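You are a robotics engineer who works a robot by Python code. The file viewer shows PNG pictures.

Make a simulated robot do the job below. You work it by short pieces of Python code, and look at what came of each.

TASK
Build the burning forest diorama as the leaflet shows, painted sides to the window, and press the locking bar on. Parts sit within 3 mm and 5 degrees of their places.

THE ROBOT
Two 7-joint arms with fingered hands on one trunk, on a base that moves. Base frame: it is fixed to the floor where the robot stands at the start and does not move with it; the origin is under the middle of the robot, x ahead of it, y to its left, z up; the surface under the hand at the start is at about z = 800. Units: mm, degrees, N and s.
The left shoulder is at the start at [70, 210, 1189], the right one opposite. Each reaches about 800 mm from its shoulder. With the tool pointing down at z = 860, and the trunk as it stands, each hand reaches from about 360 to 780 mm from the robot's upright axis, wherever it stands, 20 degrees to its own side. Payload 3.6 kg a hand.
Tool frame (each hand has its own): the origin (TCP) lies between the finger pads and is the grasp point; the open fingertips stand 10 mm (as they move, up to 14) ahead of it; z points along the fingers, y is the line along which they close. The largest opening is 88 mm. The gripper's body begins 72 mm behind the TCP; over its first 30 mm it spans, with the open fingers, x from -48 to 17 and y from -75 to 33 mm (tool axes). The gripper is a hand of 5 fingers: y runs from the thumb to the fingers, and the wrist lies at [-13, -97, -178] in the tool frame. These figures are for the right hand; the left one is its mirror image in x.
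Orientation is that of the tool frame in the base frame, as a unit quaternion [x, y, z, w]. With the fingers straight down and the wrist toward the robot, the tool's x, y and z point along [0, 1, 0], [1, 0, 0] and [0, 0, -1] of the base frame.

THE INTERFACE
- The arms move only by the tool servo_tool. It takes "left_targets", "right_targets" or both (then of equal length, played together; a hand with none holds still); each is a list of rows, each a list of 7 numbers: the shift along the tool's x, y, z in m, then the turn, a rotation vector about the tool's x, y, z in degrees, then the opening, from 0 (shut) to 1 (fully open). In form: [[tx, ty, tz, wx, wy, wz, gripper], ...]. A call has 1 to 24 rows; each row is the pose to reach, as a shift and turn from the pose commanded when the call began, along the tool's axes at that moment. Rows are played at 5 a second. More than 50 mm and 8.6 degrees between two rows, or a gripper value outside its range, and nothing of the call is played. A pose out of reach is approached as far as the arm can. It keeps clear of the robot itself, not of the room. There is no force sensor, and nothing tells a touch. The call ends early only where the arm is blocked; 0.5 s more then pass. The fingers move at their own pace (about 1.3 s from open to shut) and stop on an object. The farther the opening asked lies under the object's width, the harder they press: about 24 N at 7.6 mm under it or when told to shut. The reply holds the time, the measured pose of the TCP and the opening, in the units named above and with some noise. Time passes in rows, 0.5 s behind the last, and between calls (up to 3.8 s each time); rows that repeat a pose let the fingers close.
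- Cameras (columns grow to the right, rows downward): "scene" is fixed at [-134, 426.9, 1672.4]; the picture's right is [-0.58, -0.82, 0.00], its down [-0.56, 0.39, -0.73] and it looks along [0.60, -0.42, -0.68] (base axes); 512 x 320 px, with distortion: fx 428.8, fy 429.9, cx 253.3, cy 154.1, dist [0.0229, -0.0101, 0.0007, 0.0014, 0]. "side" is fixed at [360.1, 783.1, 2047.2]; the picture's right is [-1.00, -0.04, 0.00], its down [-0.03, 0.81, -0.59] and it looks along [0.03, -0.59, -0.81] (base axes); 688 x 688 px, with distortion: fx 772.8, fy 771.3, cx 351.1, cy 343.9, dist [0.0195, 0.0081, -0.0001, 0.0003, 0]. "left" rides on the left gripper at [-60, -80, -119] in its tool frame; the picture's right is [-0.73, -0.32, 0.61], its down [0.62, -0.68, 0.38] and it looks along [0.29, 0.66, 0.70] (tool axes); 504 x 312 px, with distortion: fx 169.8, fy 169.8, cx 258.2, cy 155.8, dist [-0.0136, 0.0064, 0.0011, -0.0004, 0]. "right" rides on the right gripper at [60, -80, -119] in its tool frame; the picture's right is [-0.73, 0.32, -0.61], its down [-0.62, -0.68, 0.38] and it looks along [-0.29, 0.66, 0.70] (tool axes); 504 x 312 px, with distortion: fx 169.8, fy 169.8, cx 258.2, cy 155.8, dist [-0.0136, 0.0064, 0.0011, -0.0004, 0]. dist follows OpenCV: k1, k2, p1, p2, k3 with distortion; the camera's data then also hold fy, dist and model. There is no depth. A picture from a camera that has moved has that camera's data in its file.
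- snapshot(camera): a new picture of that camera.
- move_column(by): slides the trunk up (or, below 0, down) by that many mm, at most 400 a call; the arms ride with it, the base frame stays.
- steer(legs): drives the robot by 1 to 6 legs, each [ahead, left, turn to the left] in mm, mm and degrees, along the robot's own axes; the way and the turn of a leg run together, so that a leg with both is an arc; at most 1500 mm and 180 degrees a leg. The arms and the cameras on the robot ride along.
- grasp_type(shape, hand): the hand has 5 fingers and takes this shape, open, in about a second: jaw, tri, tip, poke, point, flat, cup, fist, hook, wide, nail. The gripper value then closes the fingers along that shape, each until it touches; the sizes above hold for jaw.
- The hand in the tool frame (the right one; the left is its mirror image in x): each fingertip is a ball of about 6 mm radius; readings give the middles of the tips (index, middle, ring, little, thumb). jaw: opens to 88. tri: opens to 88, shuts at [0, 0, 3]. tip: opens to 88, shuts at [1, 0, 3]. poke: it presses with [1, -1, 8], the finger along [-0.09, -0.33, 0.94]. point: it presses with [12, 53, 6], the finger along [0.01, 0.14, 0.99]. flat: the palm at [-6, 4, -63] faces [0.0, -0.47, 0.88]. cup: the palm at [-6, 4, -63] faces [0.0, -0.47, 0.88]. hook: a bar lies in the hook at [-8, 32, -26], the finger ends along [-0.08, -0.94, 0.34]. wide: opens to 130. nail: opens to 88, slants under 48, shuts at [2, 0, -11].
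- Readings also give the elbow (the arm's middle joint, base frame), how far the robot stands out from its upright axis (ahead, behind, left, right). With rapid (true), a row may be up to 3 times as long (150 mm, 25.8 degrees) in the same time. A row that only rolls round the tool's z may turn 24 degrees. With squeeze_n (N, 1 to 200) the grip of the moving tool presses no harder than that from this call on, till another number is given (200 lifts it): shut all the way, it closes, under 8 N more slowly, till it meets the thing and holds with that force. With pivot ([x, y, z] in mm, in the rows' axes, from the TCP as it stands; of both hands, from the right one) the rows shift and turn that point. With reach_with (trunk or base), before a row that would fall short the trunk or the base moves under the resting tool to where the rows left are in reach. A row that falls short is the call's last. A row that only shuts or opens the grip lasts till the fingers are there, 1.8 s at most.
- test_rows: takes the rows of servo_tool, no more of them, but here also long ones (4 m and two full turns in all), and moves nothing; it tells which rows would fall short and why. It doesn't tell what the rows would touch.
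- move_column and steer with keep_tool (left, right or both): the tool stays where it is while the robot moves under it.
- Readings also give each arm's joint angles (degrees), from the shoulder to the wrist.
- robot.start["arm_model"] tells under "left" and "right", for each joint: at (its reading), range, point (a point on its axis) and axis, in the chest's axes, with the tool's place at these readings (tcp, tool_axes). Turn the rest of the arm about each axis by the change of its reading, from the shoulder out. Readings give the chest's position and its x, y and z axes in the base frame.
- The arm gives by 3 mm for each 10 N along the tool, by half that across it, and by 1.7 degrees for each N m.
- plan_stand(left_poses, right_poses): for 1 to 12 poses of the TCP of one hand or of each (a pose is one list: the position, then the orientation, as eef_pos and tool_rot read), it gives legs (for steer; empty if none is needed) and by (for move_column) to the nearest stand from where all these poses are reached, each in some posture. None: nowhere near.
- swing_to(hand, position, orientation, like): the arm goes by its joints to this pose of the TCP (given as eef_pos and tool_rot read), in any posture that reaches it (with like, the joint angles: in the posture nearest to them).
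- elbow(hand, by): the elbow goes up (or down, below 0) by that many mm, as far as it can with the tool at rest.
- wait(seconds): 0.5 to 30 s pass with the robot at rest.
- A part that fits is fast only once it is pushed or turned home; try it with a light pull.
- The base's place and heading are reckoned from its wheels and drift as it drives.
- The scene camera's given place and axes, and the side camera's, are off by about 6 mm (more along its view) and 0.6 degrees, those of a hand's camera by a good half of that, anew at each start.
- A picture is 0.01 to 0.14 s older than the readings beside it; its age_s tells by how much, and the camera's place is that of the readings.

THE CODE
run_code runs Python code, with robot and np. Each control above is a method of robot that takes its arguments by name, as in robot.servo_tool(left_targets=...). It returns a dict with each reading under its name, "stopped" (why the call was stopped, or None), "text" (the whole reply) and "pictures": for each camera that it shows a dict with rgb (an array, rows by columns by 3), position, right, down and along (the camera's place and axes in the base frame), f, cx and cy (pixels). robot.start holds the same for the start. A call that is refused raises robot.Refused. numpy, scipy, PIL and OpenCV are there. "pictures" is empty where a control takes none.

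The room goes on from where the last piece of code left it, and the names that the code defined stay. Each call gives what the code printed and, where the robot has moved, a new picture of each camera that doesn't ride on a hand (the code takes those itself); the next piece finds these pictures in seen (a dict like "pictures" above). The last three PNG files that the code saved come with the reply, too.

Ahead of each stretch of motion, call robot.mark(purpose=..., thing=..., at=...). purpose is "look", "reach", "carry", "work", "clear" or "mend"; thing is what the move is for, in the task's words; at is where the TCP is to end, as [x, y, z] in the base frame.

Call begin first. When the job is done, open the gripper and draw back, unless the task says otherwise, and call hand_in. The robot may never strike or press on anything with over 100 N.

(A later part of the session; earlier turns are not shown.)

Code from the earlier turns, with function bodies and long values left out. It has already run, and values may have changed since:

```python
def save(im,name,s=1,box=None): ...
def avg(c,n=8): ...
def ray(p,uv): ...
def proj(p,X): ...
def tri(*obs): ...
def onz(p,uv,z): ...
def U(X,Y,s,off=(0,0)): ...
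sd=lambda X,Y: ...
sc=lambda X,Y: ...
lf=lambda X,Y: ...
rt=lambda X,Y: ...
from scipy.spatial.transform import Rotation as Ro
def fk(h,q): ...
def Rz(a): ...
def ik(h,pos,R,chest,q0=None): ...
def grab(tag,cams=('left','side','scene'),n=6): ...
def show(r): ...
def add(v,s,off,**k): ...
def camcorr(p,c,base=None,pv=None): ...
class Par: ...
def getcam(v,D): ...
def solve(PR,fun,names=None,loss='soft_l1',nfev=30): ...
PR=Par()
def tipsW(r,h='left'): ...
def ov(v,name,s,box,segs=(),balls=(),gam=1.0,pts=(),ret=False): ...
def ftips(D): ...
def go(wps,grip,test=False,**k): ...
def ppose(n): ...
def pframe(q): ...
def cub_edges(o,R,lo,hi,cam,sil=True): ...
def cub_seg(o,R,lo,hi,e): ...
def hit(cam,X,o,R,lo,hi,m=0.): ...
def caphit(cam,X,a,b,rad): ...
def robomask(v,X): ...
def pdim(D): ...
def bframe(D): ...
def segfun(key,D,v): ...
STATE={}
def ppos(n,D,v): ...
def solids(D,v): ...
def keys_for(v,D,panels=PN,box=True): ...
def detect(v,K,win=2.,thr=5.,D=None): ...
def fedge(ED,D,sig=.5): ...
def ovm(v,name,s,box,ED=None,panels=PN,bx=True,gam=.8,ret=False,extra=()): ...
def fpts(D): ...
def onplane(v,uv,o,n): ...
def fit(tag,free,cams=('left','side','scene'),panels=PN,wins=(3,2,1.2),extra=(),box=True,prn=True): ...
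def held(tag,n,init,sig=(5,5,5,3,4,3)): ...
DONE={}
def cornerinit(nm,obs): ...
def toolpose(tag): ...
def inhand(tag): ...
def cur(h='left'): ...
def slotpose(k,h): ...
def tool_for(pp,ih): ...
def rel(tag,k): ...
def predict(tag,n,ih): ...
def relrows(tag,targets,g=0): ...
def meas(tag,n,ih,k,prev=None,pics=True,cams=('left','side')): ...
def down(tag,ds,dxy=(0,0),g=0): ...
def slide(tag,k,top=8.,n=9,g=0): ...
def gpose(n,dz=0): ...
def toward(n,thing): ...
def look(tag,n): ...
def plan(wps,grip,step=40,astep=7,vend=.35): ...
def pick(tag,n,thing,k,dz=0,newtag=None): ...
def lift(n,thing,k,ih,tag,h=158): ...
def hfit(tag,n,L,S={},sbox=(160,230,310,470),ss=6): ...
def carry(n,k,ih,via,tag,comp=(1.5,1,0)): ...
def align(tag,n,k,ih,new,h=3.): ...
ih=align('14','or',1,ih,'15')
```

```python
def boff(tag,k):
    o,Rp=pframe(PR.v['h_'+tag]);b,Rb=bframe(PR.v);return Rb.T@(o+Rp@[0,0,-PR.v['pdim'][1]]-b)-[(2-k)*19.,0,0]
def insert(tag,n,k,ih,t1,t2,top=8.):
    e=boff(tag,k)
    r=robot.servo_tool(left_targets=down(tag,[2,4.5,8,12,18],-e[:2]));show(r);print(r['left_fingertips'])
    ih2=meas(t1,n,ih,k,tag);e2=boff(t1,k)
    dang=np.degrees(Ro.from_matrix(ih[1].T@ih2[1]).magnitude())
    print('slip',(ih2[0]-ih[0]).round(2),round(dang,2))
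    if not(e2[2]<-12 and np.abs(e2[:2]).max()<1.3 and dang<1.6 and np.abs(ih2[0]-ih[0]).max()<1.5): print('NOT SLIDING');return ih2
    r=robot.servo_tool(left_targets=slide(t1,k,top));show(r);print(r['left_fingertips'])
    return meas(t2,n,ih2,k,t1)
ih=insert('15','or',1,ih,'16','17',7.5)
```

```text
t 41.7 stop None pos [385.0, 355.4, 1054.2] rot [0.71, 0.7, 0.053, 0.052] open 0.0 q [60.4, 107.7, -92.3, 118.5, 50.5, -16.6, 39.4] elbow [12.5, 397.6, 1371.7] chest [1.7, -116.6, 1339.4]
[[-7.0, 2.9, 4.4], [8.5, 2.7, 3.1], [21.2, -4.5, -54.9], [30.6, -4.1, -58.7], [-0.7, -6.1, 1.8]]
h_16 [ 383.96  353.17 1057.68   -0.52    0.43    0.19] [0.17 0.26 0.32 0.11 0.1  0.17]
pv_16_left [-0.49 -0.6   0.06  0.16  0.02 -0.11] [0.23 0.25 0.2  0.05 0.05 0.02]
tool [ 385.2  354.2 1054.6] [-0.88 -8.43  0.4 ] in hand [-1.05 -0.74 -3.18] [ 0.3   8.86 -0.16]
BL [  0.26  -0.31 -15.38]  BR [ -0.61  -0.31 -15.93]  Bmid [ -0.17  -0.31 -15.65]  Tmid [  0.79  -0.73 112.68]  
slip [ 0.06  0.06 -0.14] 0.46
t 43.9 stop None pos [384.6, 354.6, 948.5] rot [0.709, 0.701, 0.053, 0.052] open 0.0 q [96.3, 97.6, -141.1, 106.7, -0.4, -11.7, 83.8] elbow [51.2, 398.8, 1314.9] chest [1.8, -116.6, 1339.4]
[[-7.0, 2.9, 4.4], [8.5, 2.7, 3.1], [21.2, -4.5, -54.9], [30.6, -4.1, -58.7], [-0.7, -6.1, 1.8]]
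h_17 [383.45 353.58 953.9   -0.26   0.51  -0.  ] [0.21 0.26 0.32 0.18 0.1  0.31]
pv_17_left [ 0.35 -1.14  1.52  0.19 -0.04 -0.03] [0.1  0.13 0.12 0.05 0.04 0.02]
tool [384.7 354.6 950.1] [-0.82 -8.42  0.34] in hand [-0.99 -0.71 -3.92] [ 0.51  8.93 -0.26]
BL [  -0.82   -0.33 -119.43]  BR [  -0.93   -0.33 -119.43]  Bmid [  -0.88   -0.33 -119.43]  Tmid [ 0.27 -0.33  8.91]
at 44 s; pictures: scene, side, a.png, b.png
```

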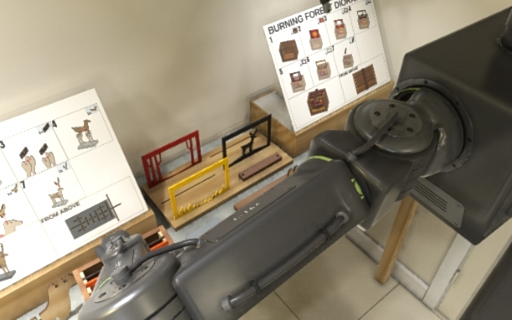

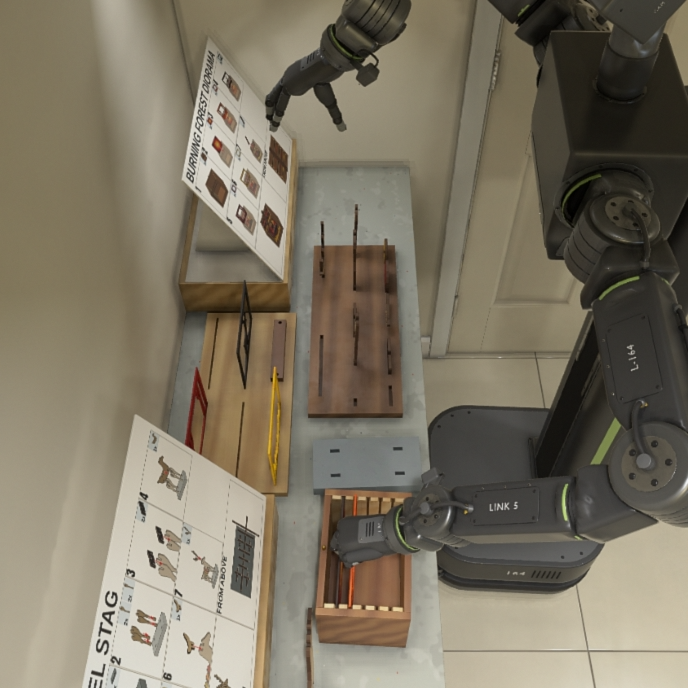

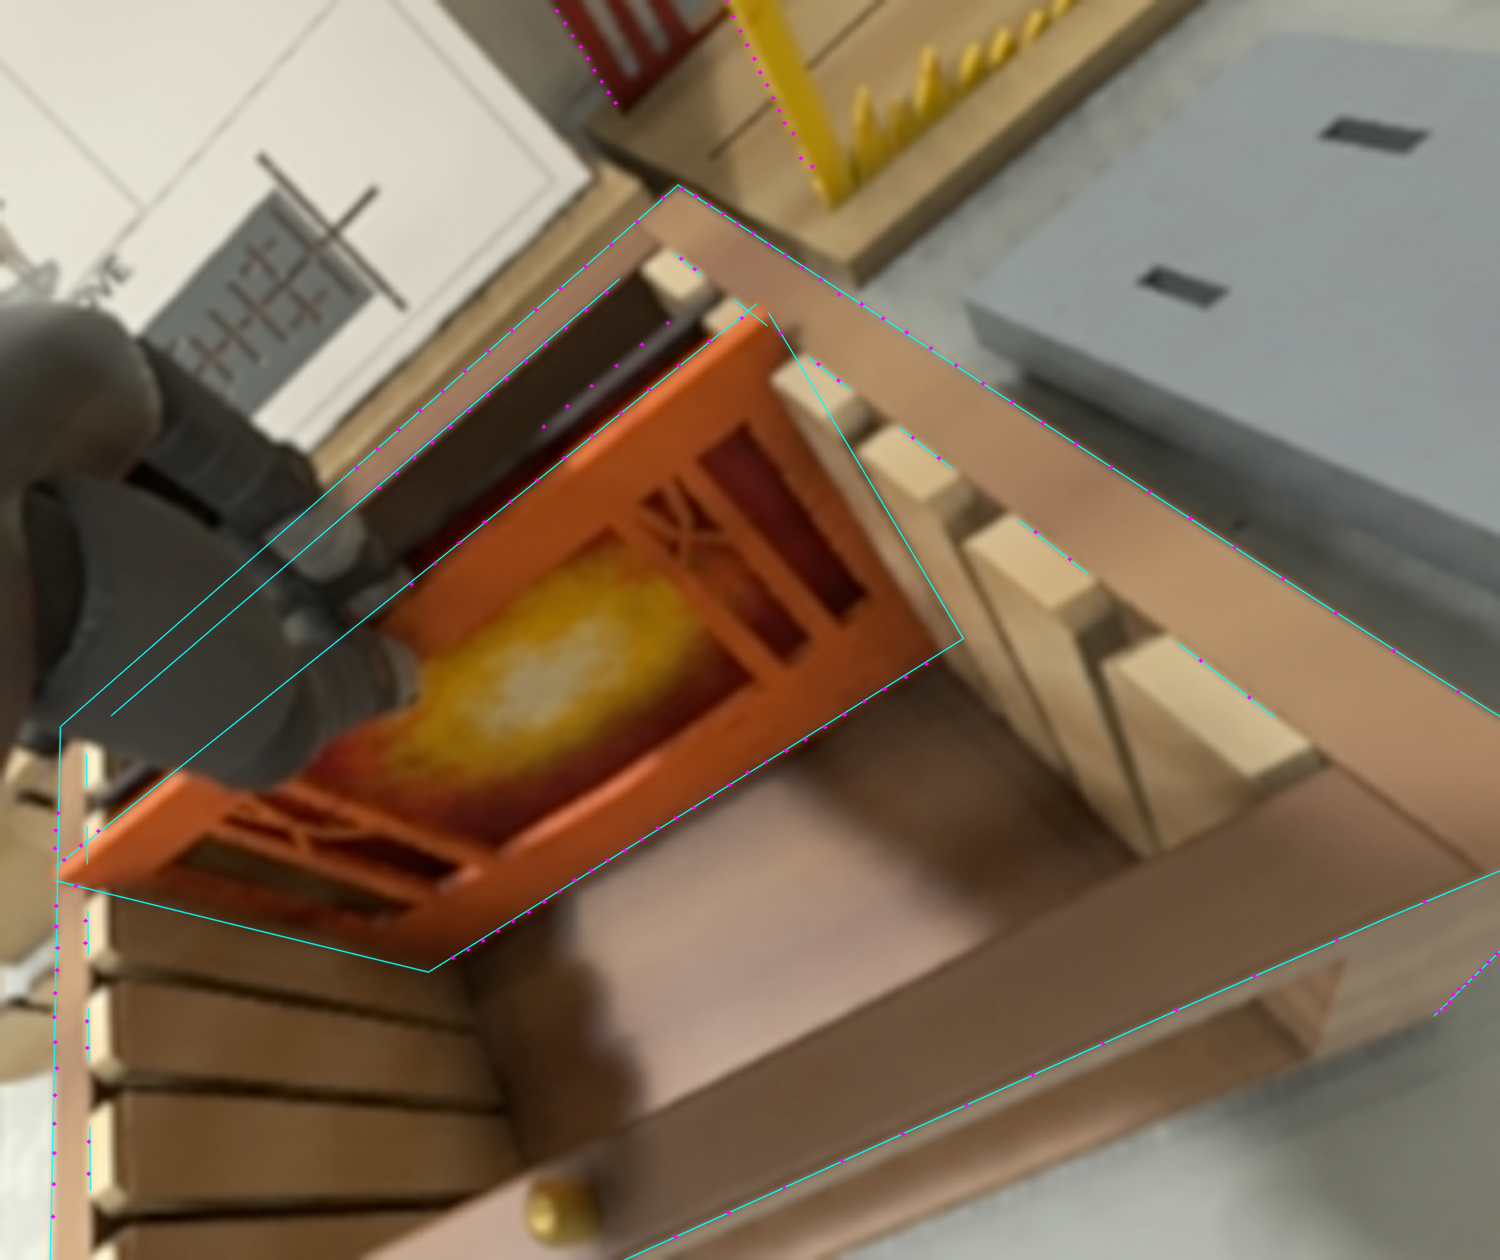

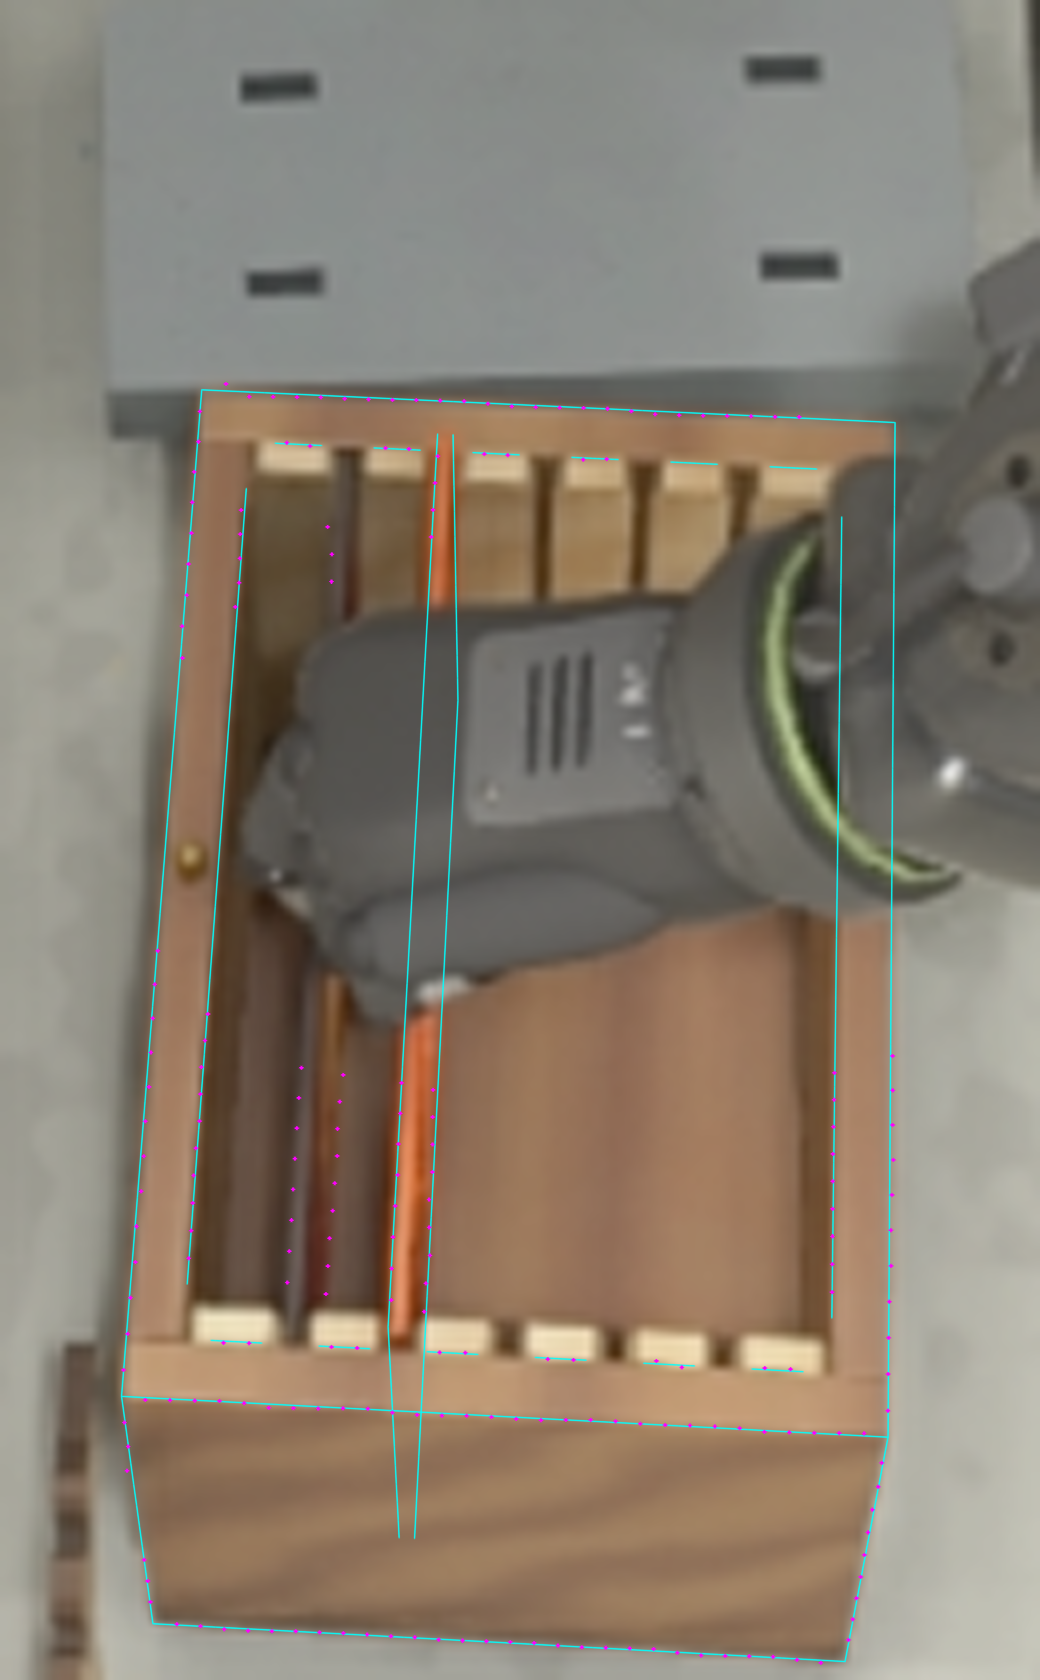

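```python
def release(n,k,thing,tag,prev):
    T,R=cur();robot.mark(purpose='clear',thing=thing,at=list(T+[0,0,40]))
    r=robot.servo_tool(left_targets=[[0,0,0,0,0,0,.07]]);show(r);print(r['left_fingertips'])
    grab(tag,('left','side'))
    DONE[n]='d_'+n;o,Rs=slotpose(k,-129.2);PR.add('d_'+n,np.r_[o,PR.v['box'][3],0,0],[.5,.7,3,.3,.3,.5])
    STATE[tag]=dict(DONE);PR.add('pv_'+tag+'_left',PR.v['pv_'+prev+'_left'],[1,1,1,.2,.2,.2])
    ED=fit(tag,['d_'+n],cams=('left','side'),wins=(2,1.5,1))
    ovm(tag+'_left','c.png',5,(190,60,490,312),ED,panels=[n])
    return PR.v['d_'+n][2]-PR.v['box'][2]
z=release('or',1,'orange tree panel','18','17');print(z)
if z<1:
    toward('bl','black stag panel');look('19','bl')
```

```text
t 45.4 stop None pos [383.5, 355.7, 949.1] rot [0.709, 0.701, 0.053, 0.052] open 4.8 q [96.4, 97.6, -141.1, 106.6, -0.5, -11.5, 83.8] elbow [51.2, 398.8, 1314.9] chest [1.7, -116.7, 1339.4]
[[-6.1, 8.8, 4.7], [7.9, 9.5, 2.9], [21.3, -5.4, -51.1], [31.3, -6.2, -53.6], [-0.5, -9.9, 1.3]]
d_or [383.19 353.91 945.49  -0.23  -0.05   0.33] [0.2  0.7  0.34 0.15 0.1  0.28]
pv_18_left [ 0.77 -0.8   0.43  0.25  0.13 -0.24] [0.12 0.16 0.18 0.06 0.06 0.03]
0.49535464531550133
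19 every row is in reach
left fingertips at the last pose, as now bent (base frame): [[615.0, -92.0, 949.0], [614.0, -77.0, 951.0], [600.0, -65.0, 1005.0], [597.0, -55.0, 1008.0], [596.0, -86.0, 952.0]]
t 50.4 stop None pos [605.4, -85.6, 953.5] rot [0.69, 0.724, 0.002, 0.002] open 27.0 q [72.6, 16.4, -102.8, 75.3, 37.0, -58.8, 84.4] elbow [357.0, 151.3, 1244.0] chest [3.3, -118.7, 1339.7]
pv_19_left [ 0.53  0.73 -0.13 -0.03 -0.02 -0.1 ] [0.63 0.72 0.47 0.18 0.17 0.09]
to grasp [  2.87  -0.39 -23.23] [0.08 0.35 0.43]
at 50 s; pictures: scene, side, c.png, a.png
```

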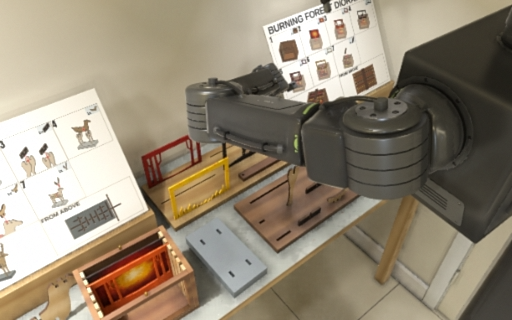

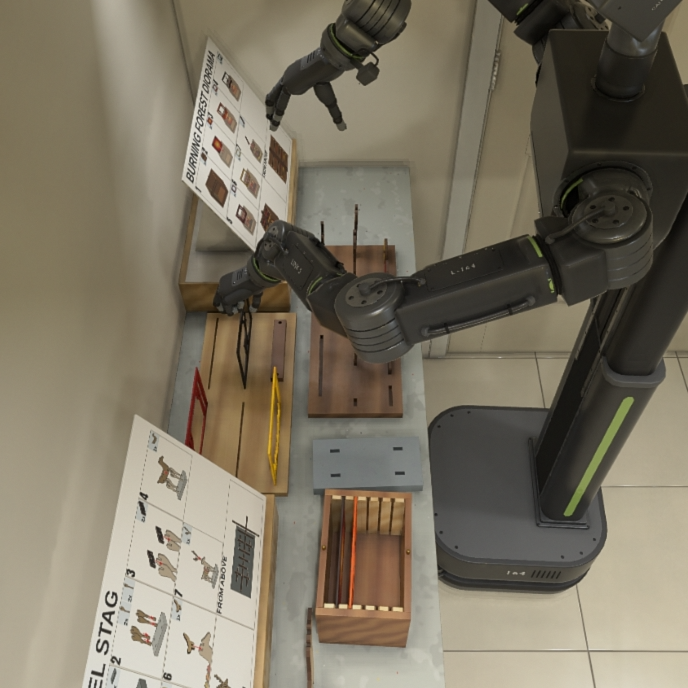

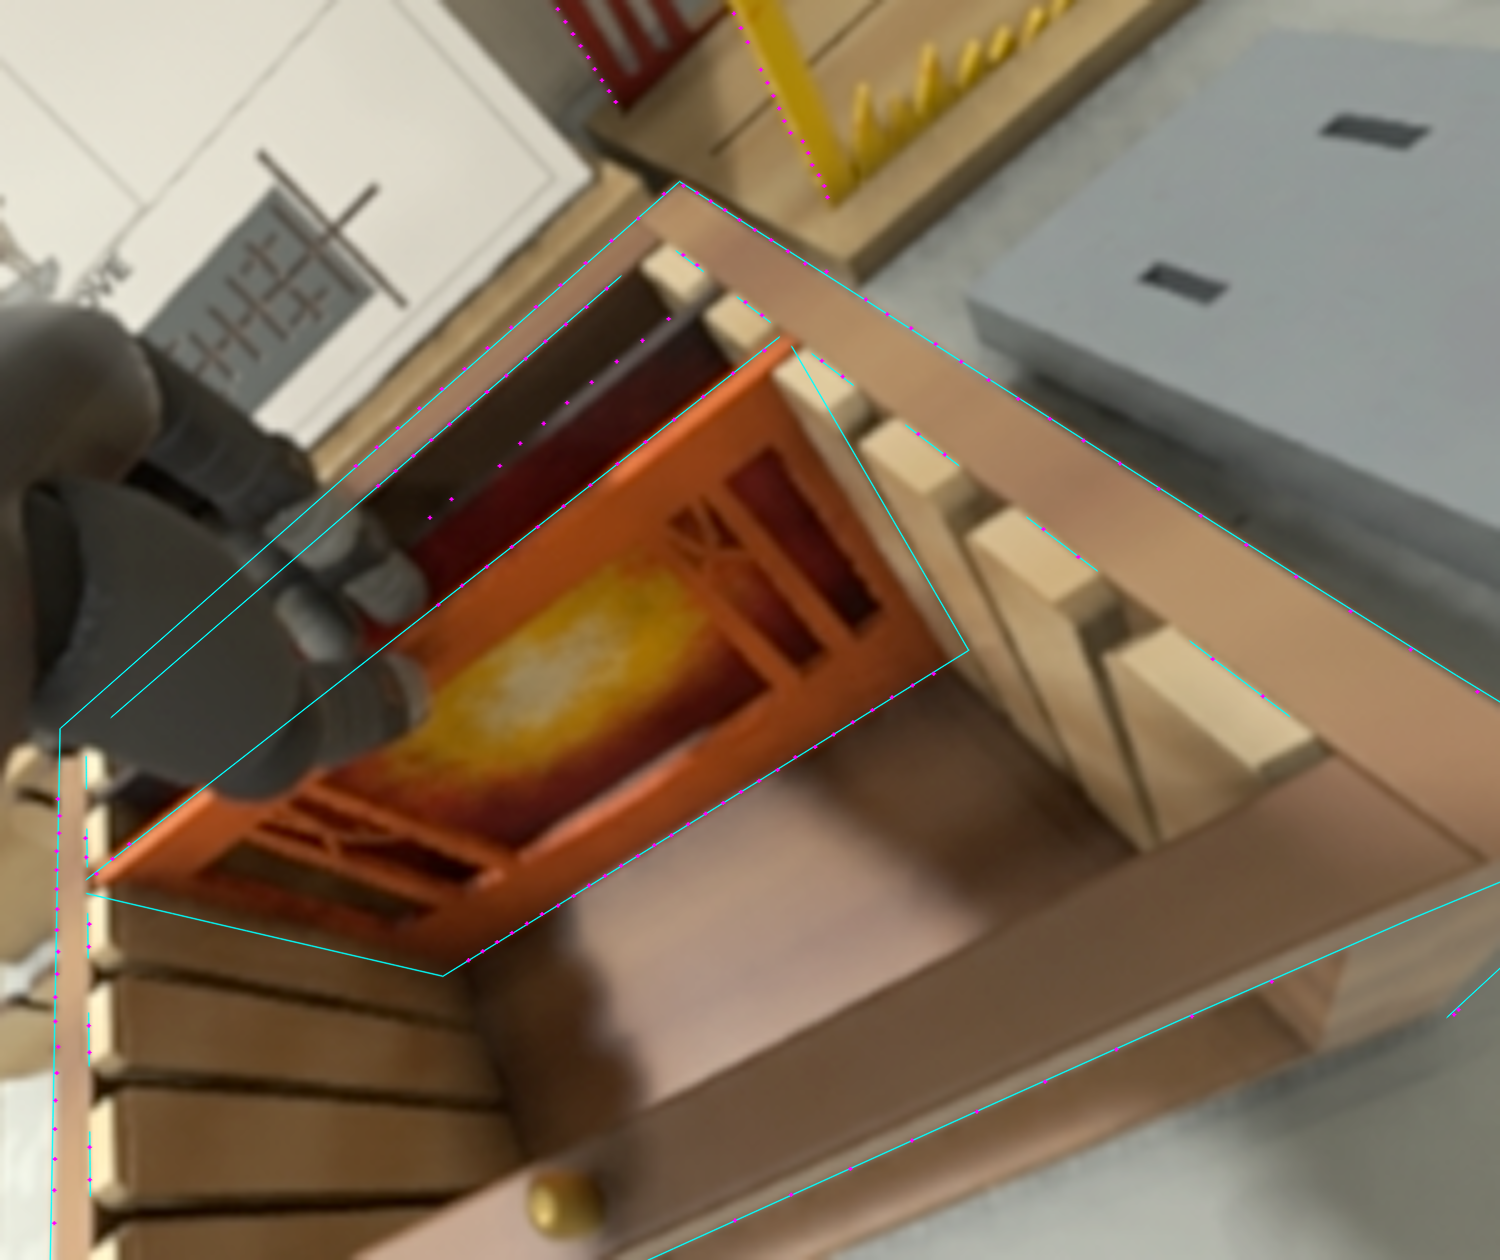

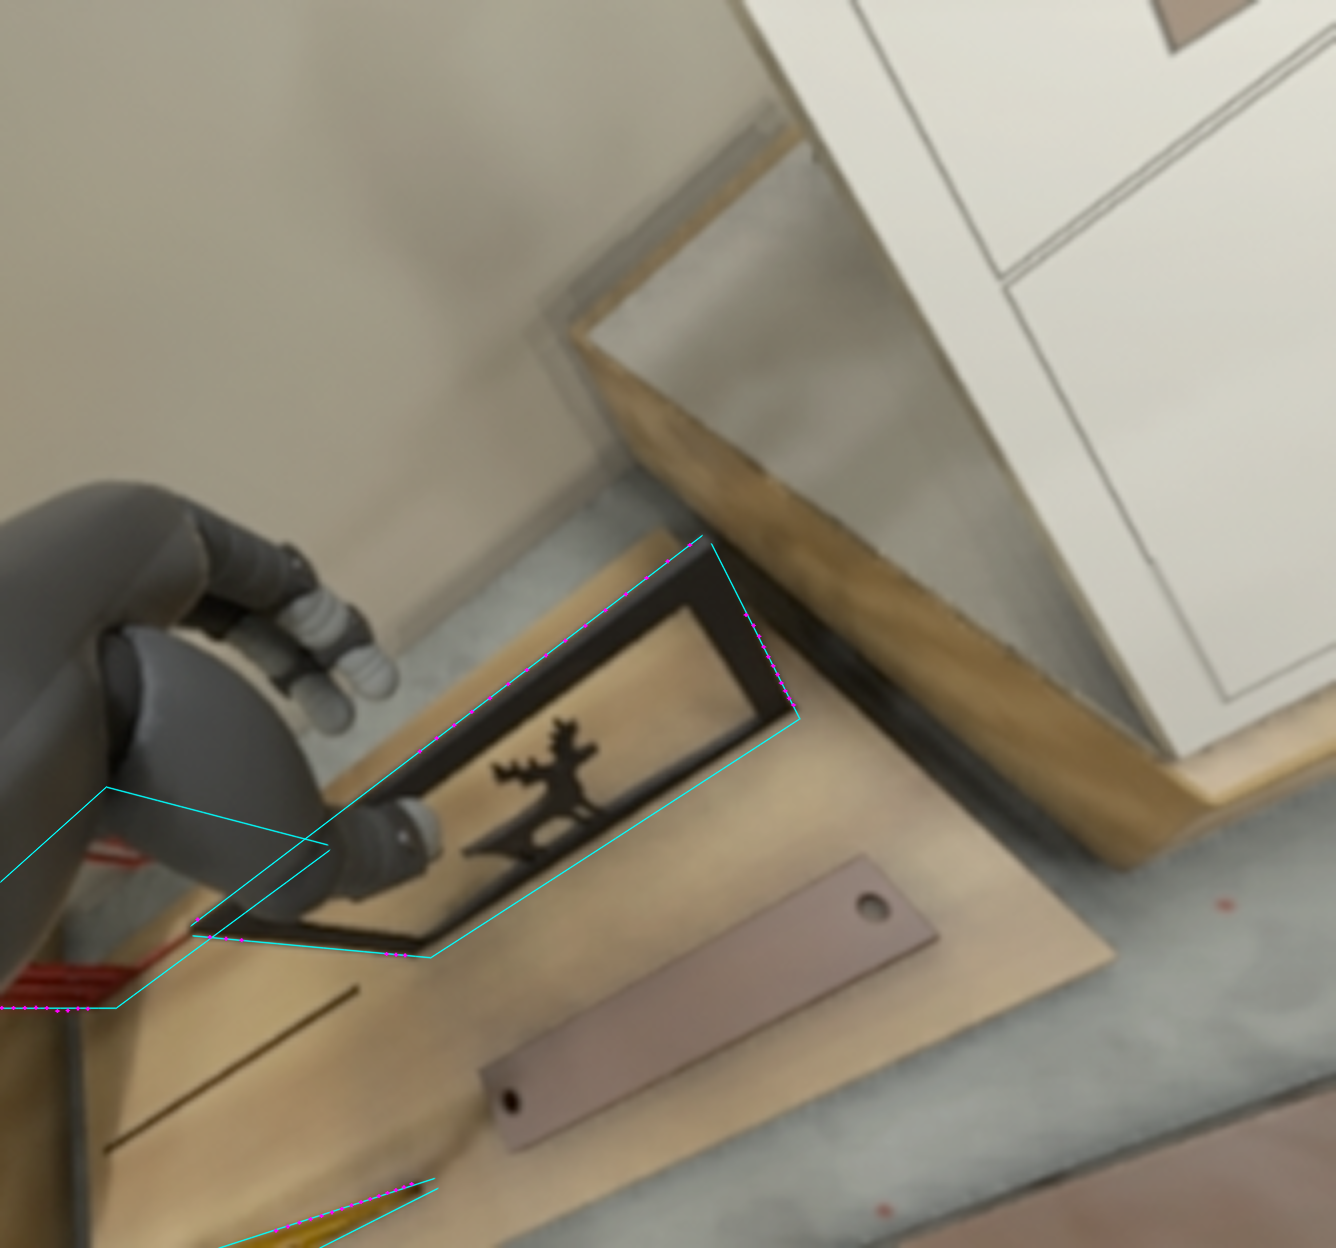

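```python
ih=pick('19','bl','black stag panel',2,-.2,'20')
if -5.5<ih[0][2]<-1.5: lift('bl','black stag panel',2,ih,'21')
```

```text
t 51.4 stop None pos [606.7, -85.8, 929.9] rot [0.687, 0.727, 0.0, -0.003] open 27.0 q [70.0, 14.3, -102.9, 70.2, 36.1, -56.6, 83.8] elbow [352.7, 142.6, 1231.4] chest [3.3, -118.8, 1339.7]
t 53.3 stop None pos [607.0, -85.9, 929.7] rot [0.687, 0.727, 0.0, -0.001] open 0.7 q [70.0, 14.3, -102.9, 70.2, 36.1, -56.6, 83.9] elbow [352.7, 142.6, 1231.4] chest [3.6, -118.8, 1339.7]
[[-7.2, 4.2, 2.5], [7.4, 4.4, 2.0], [20.2, -5.7, -48.5], [30.1, -7.4, -54.3], [-0.2, -5.0, 1.1]]
h_20 [607.37 -84.46 933.33   3.04  -0.64  -0.01] [0.37 0.69 0.48 0.22 0.31 0.24]
pv_20_left [-0.1   0.58 -0.07  0.06  0.22 -0.02] [0.69 0.94 0.68 0.21 0.19 0.12]
tool [608.5 -84.9 929.2] [3.26 0.31 0.1 ] in hand [ 0.5  -1.15 -4.16] [-0.21 -0.95 -0.11]
t 55.9 stop None pos [608.6, -86.7, 1089.1] rot [0.687, 0.727, 0.0, -0.001] open 0.0 q [85.4, 20.6, -96.1, 86.3, 49.6, -71.5, 78.2] elbow [366.3, 169.3, 1310.9] chest [4.4, -119.6, 1338.0]
[[-6.2, 4.1, 4.0], [7.7, 4.1, 3.3], [20.8, -4.0, -54.4], [30.8, -4.3, -60.2], [0.1, -5.4, 1.4]]
at 56 s; pictures: scene, side, c.png, a.png, b.png
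```

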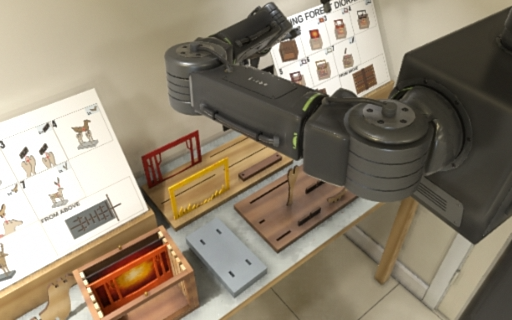

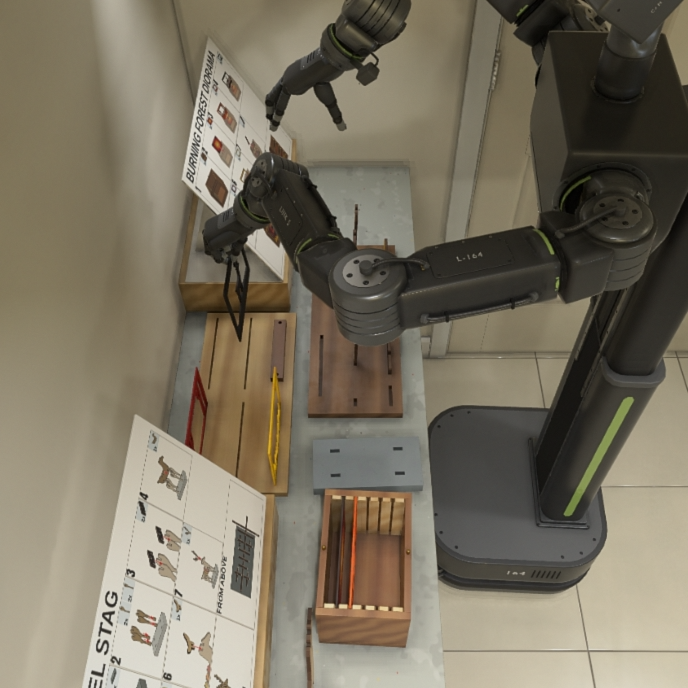

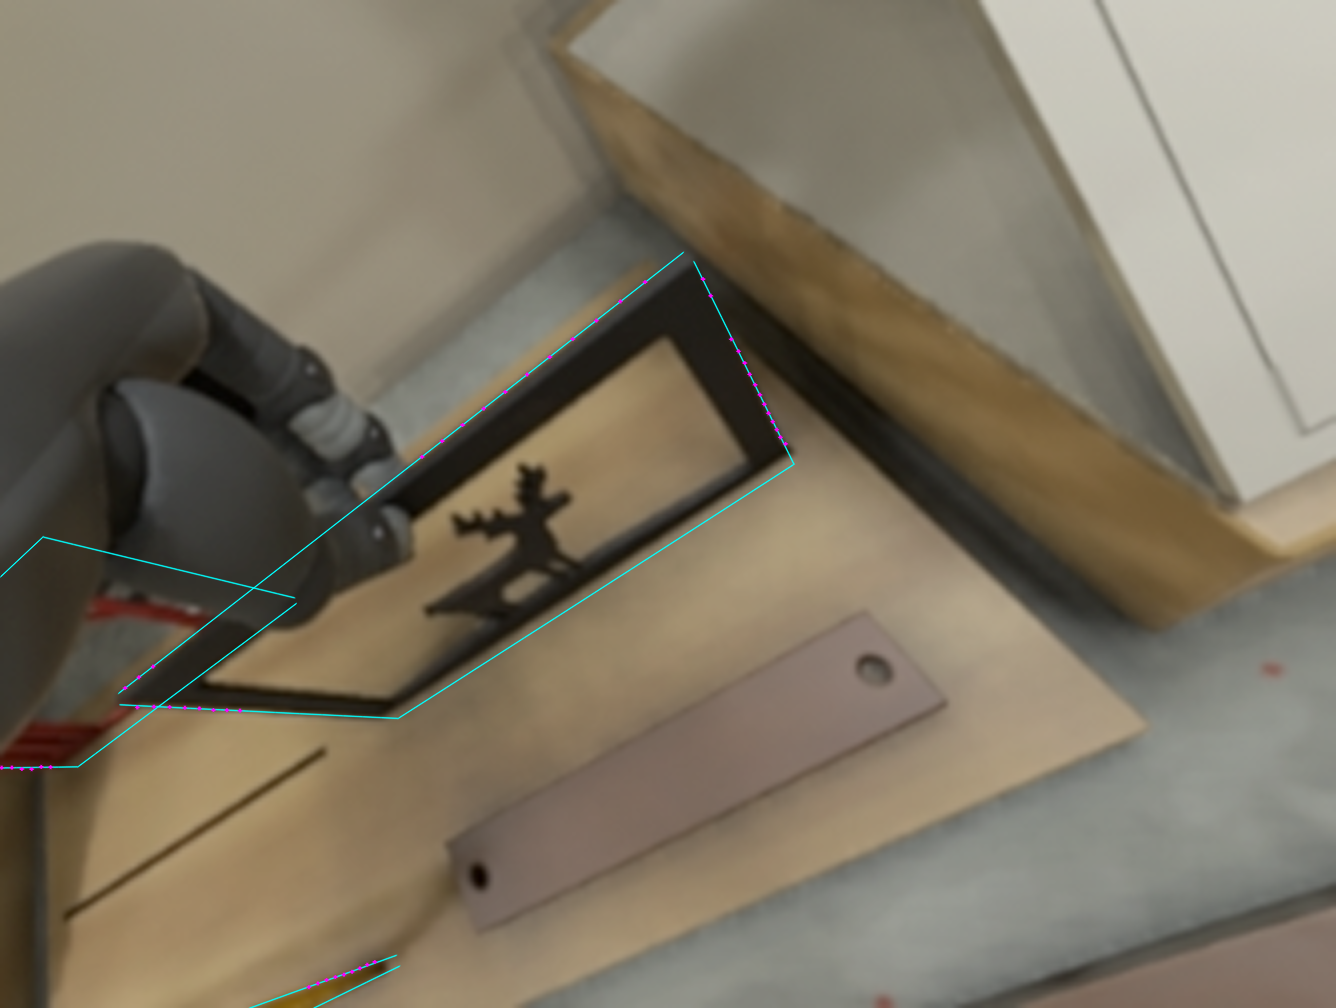

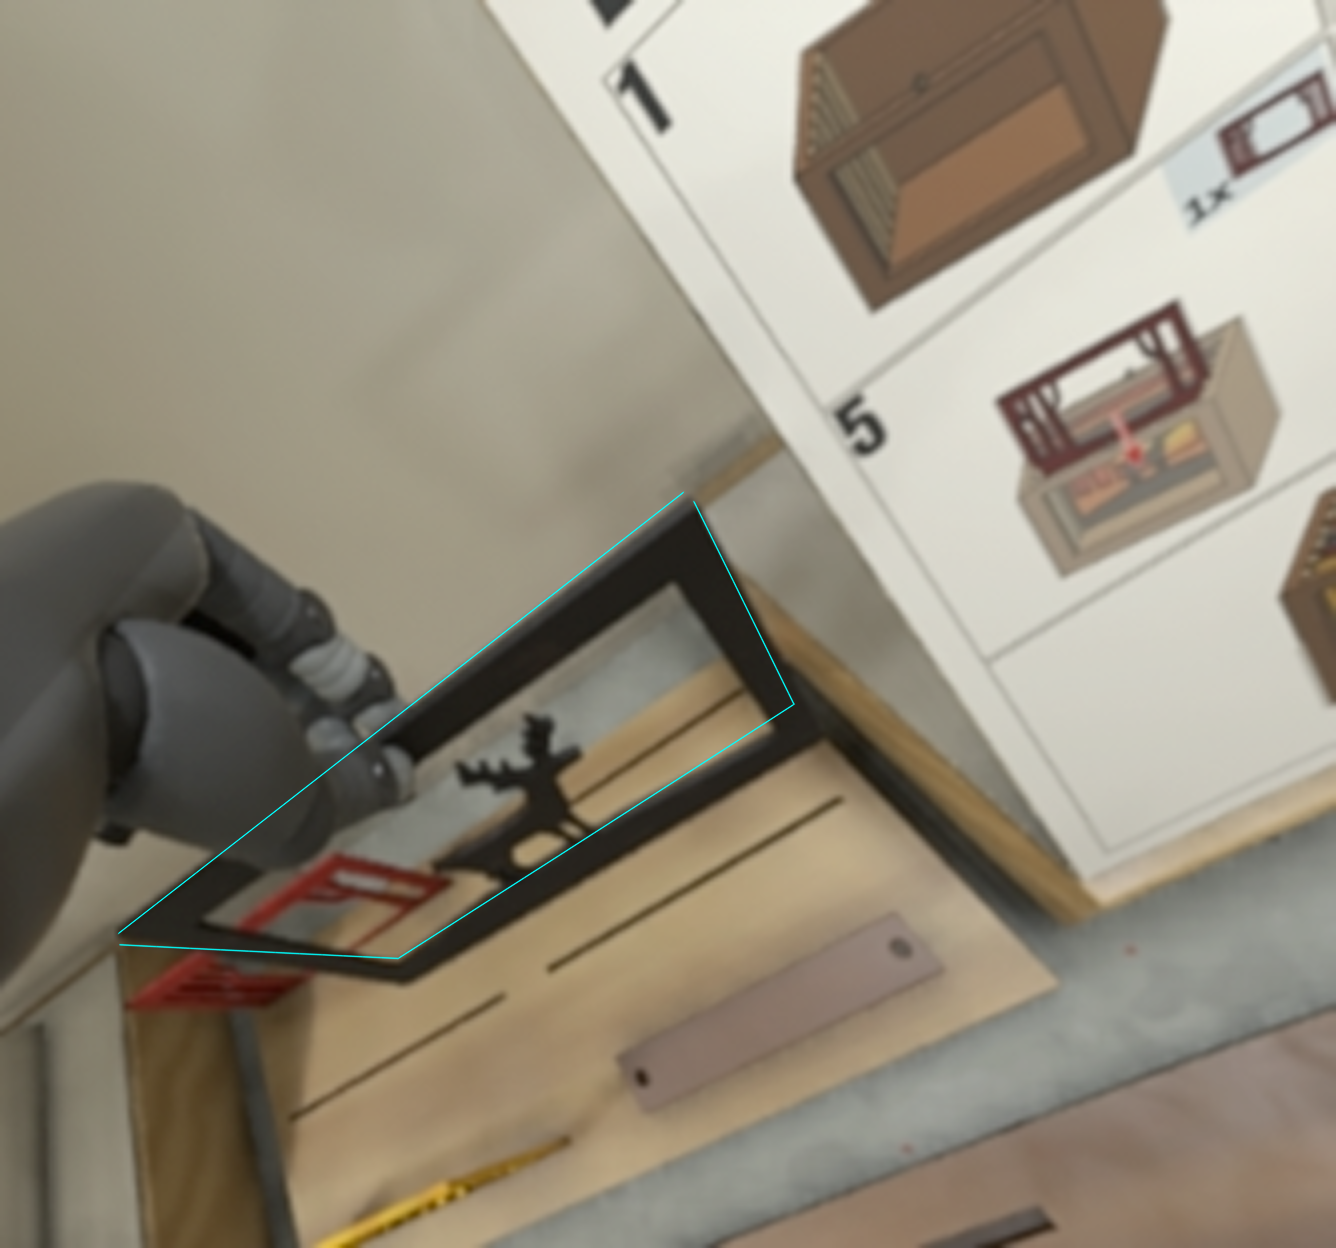

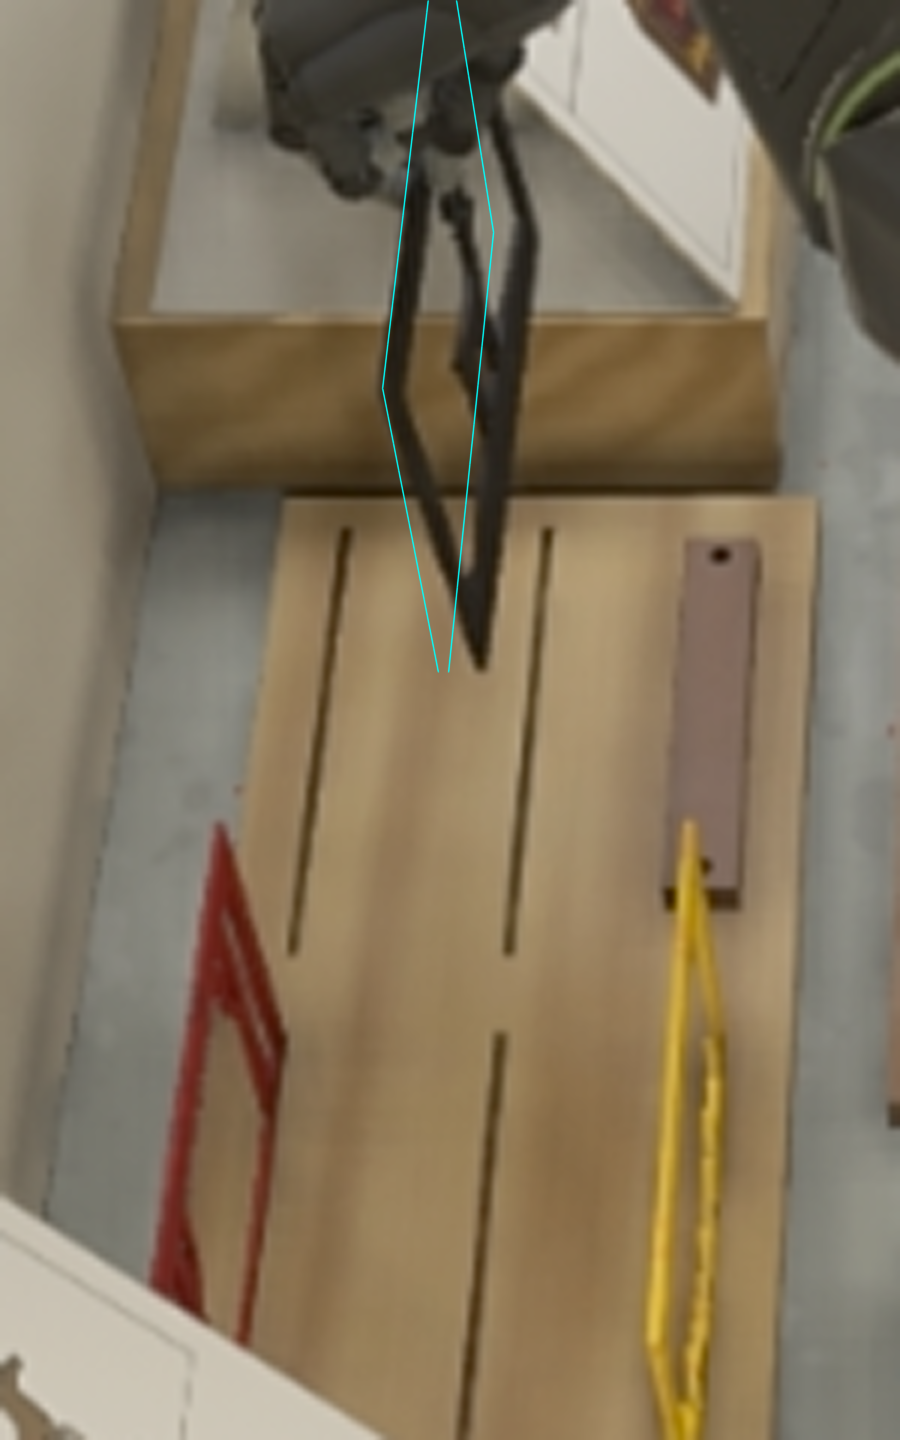

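```python
ih=hfit('21','bl',dict(TR=(692,498),BR=(824,738),BL=(403,983),TL=(118,940)),dict(TL=(387,390),BL=(481,670),BR=(537,235)))
ovm('21_left','c.png',4,(170,0,504,312),panels=['bl'],bx=False)
def leanadj(tag,ih): return ih[0],ih[1]@Ro.from_euler('y',.2*PR.v['h_'+tag][4],degrees=True).as_matrix()
ih=carry('bl',2,leanadj('21',ih),(485,130,1096),'22',(1,0,0))
```

```text
[ 608.7  -86.  1092.3    2.3    4.8   -0. ] [168.90226332 128.30895378   2.95      ]
h_21 [ 609.39  -86.32 1090.6     2.1     4.9    -0.06] [0.32 0.71 0.84 0.11 0.12 0.22]
pv_21_left [-0.18 -0.01 -1.2  -0.04  0.09 -0.  ] [0.5  0.98 0.87 0.16 0.1  0.08]
tool [ 610.3  -86.8 1086.4] [3.36 0.29 0.05] in hand [ 0.55 -0.88 -4.18] [-1.26  4.6  -0.1 ]
19 every row is in reach
left fingertips at the last pose, as now bent (base frame): [[370.0, 349.0, 1073.0], [369.0, 363.0, 1073.0], [355.0, 376.0, 1129.0], [355.0, 386.0, 1135.0], [359.0, 355.0, 1073.0]]
t 60.2 stop None pos [364.9, 356.6, 1075.9] rot [0.699, 0.714, 0.035, 0.036] open 0.0 q [77.8, 112.8, -100.9, 122.0, 65.5, -27.6, 23.1] elbow [-20.1, 386.7, 1353.1] chest [2.5, -116.7, 1339.6]
[[-6.2, 4.1, 4.0], [7.7, 4.1, 3.3], [20.8, -4.0, -54.4], [30.8, -4.3, -60.2], [0.1, -4.9, 1.8]]
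h_22 [ 364.73  356.35 1079.55   -0.36   -0.13    0.11] [0.15 0.3  0.35 0.09 0.09 0.17]
pv_22_left [-1.28 -0.22  1.08  0.15  0.03 -0.11] [0.27 0.33 0.22 0.06 0.05 0.02]
tool [ 365.5  356.  1076.1] [ 0.92 -5.71  0.01] in hand [ 0.4  -0.38 -3.54] [-1.29  5.58 -0.02]
BL [1.04 2.61 6.41]  BR [0.63 2.61 6.08]  Bmid [0.84 2.61 6.25]  Tmid [  0.55   2.37 134.56]
at 60 s; pictures: scene, side, c.png, a.png, b.png
```

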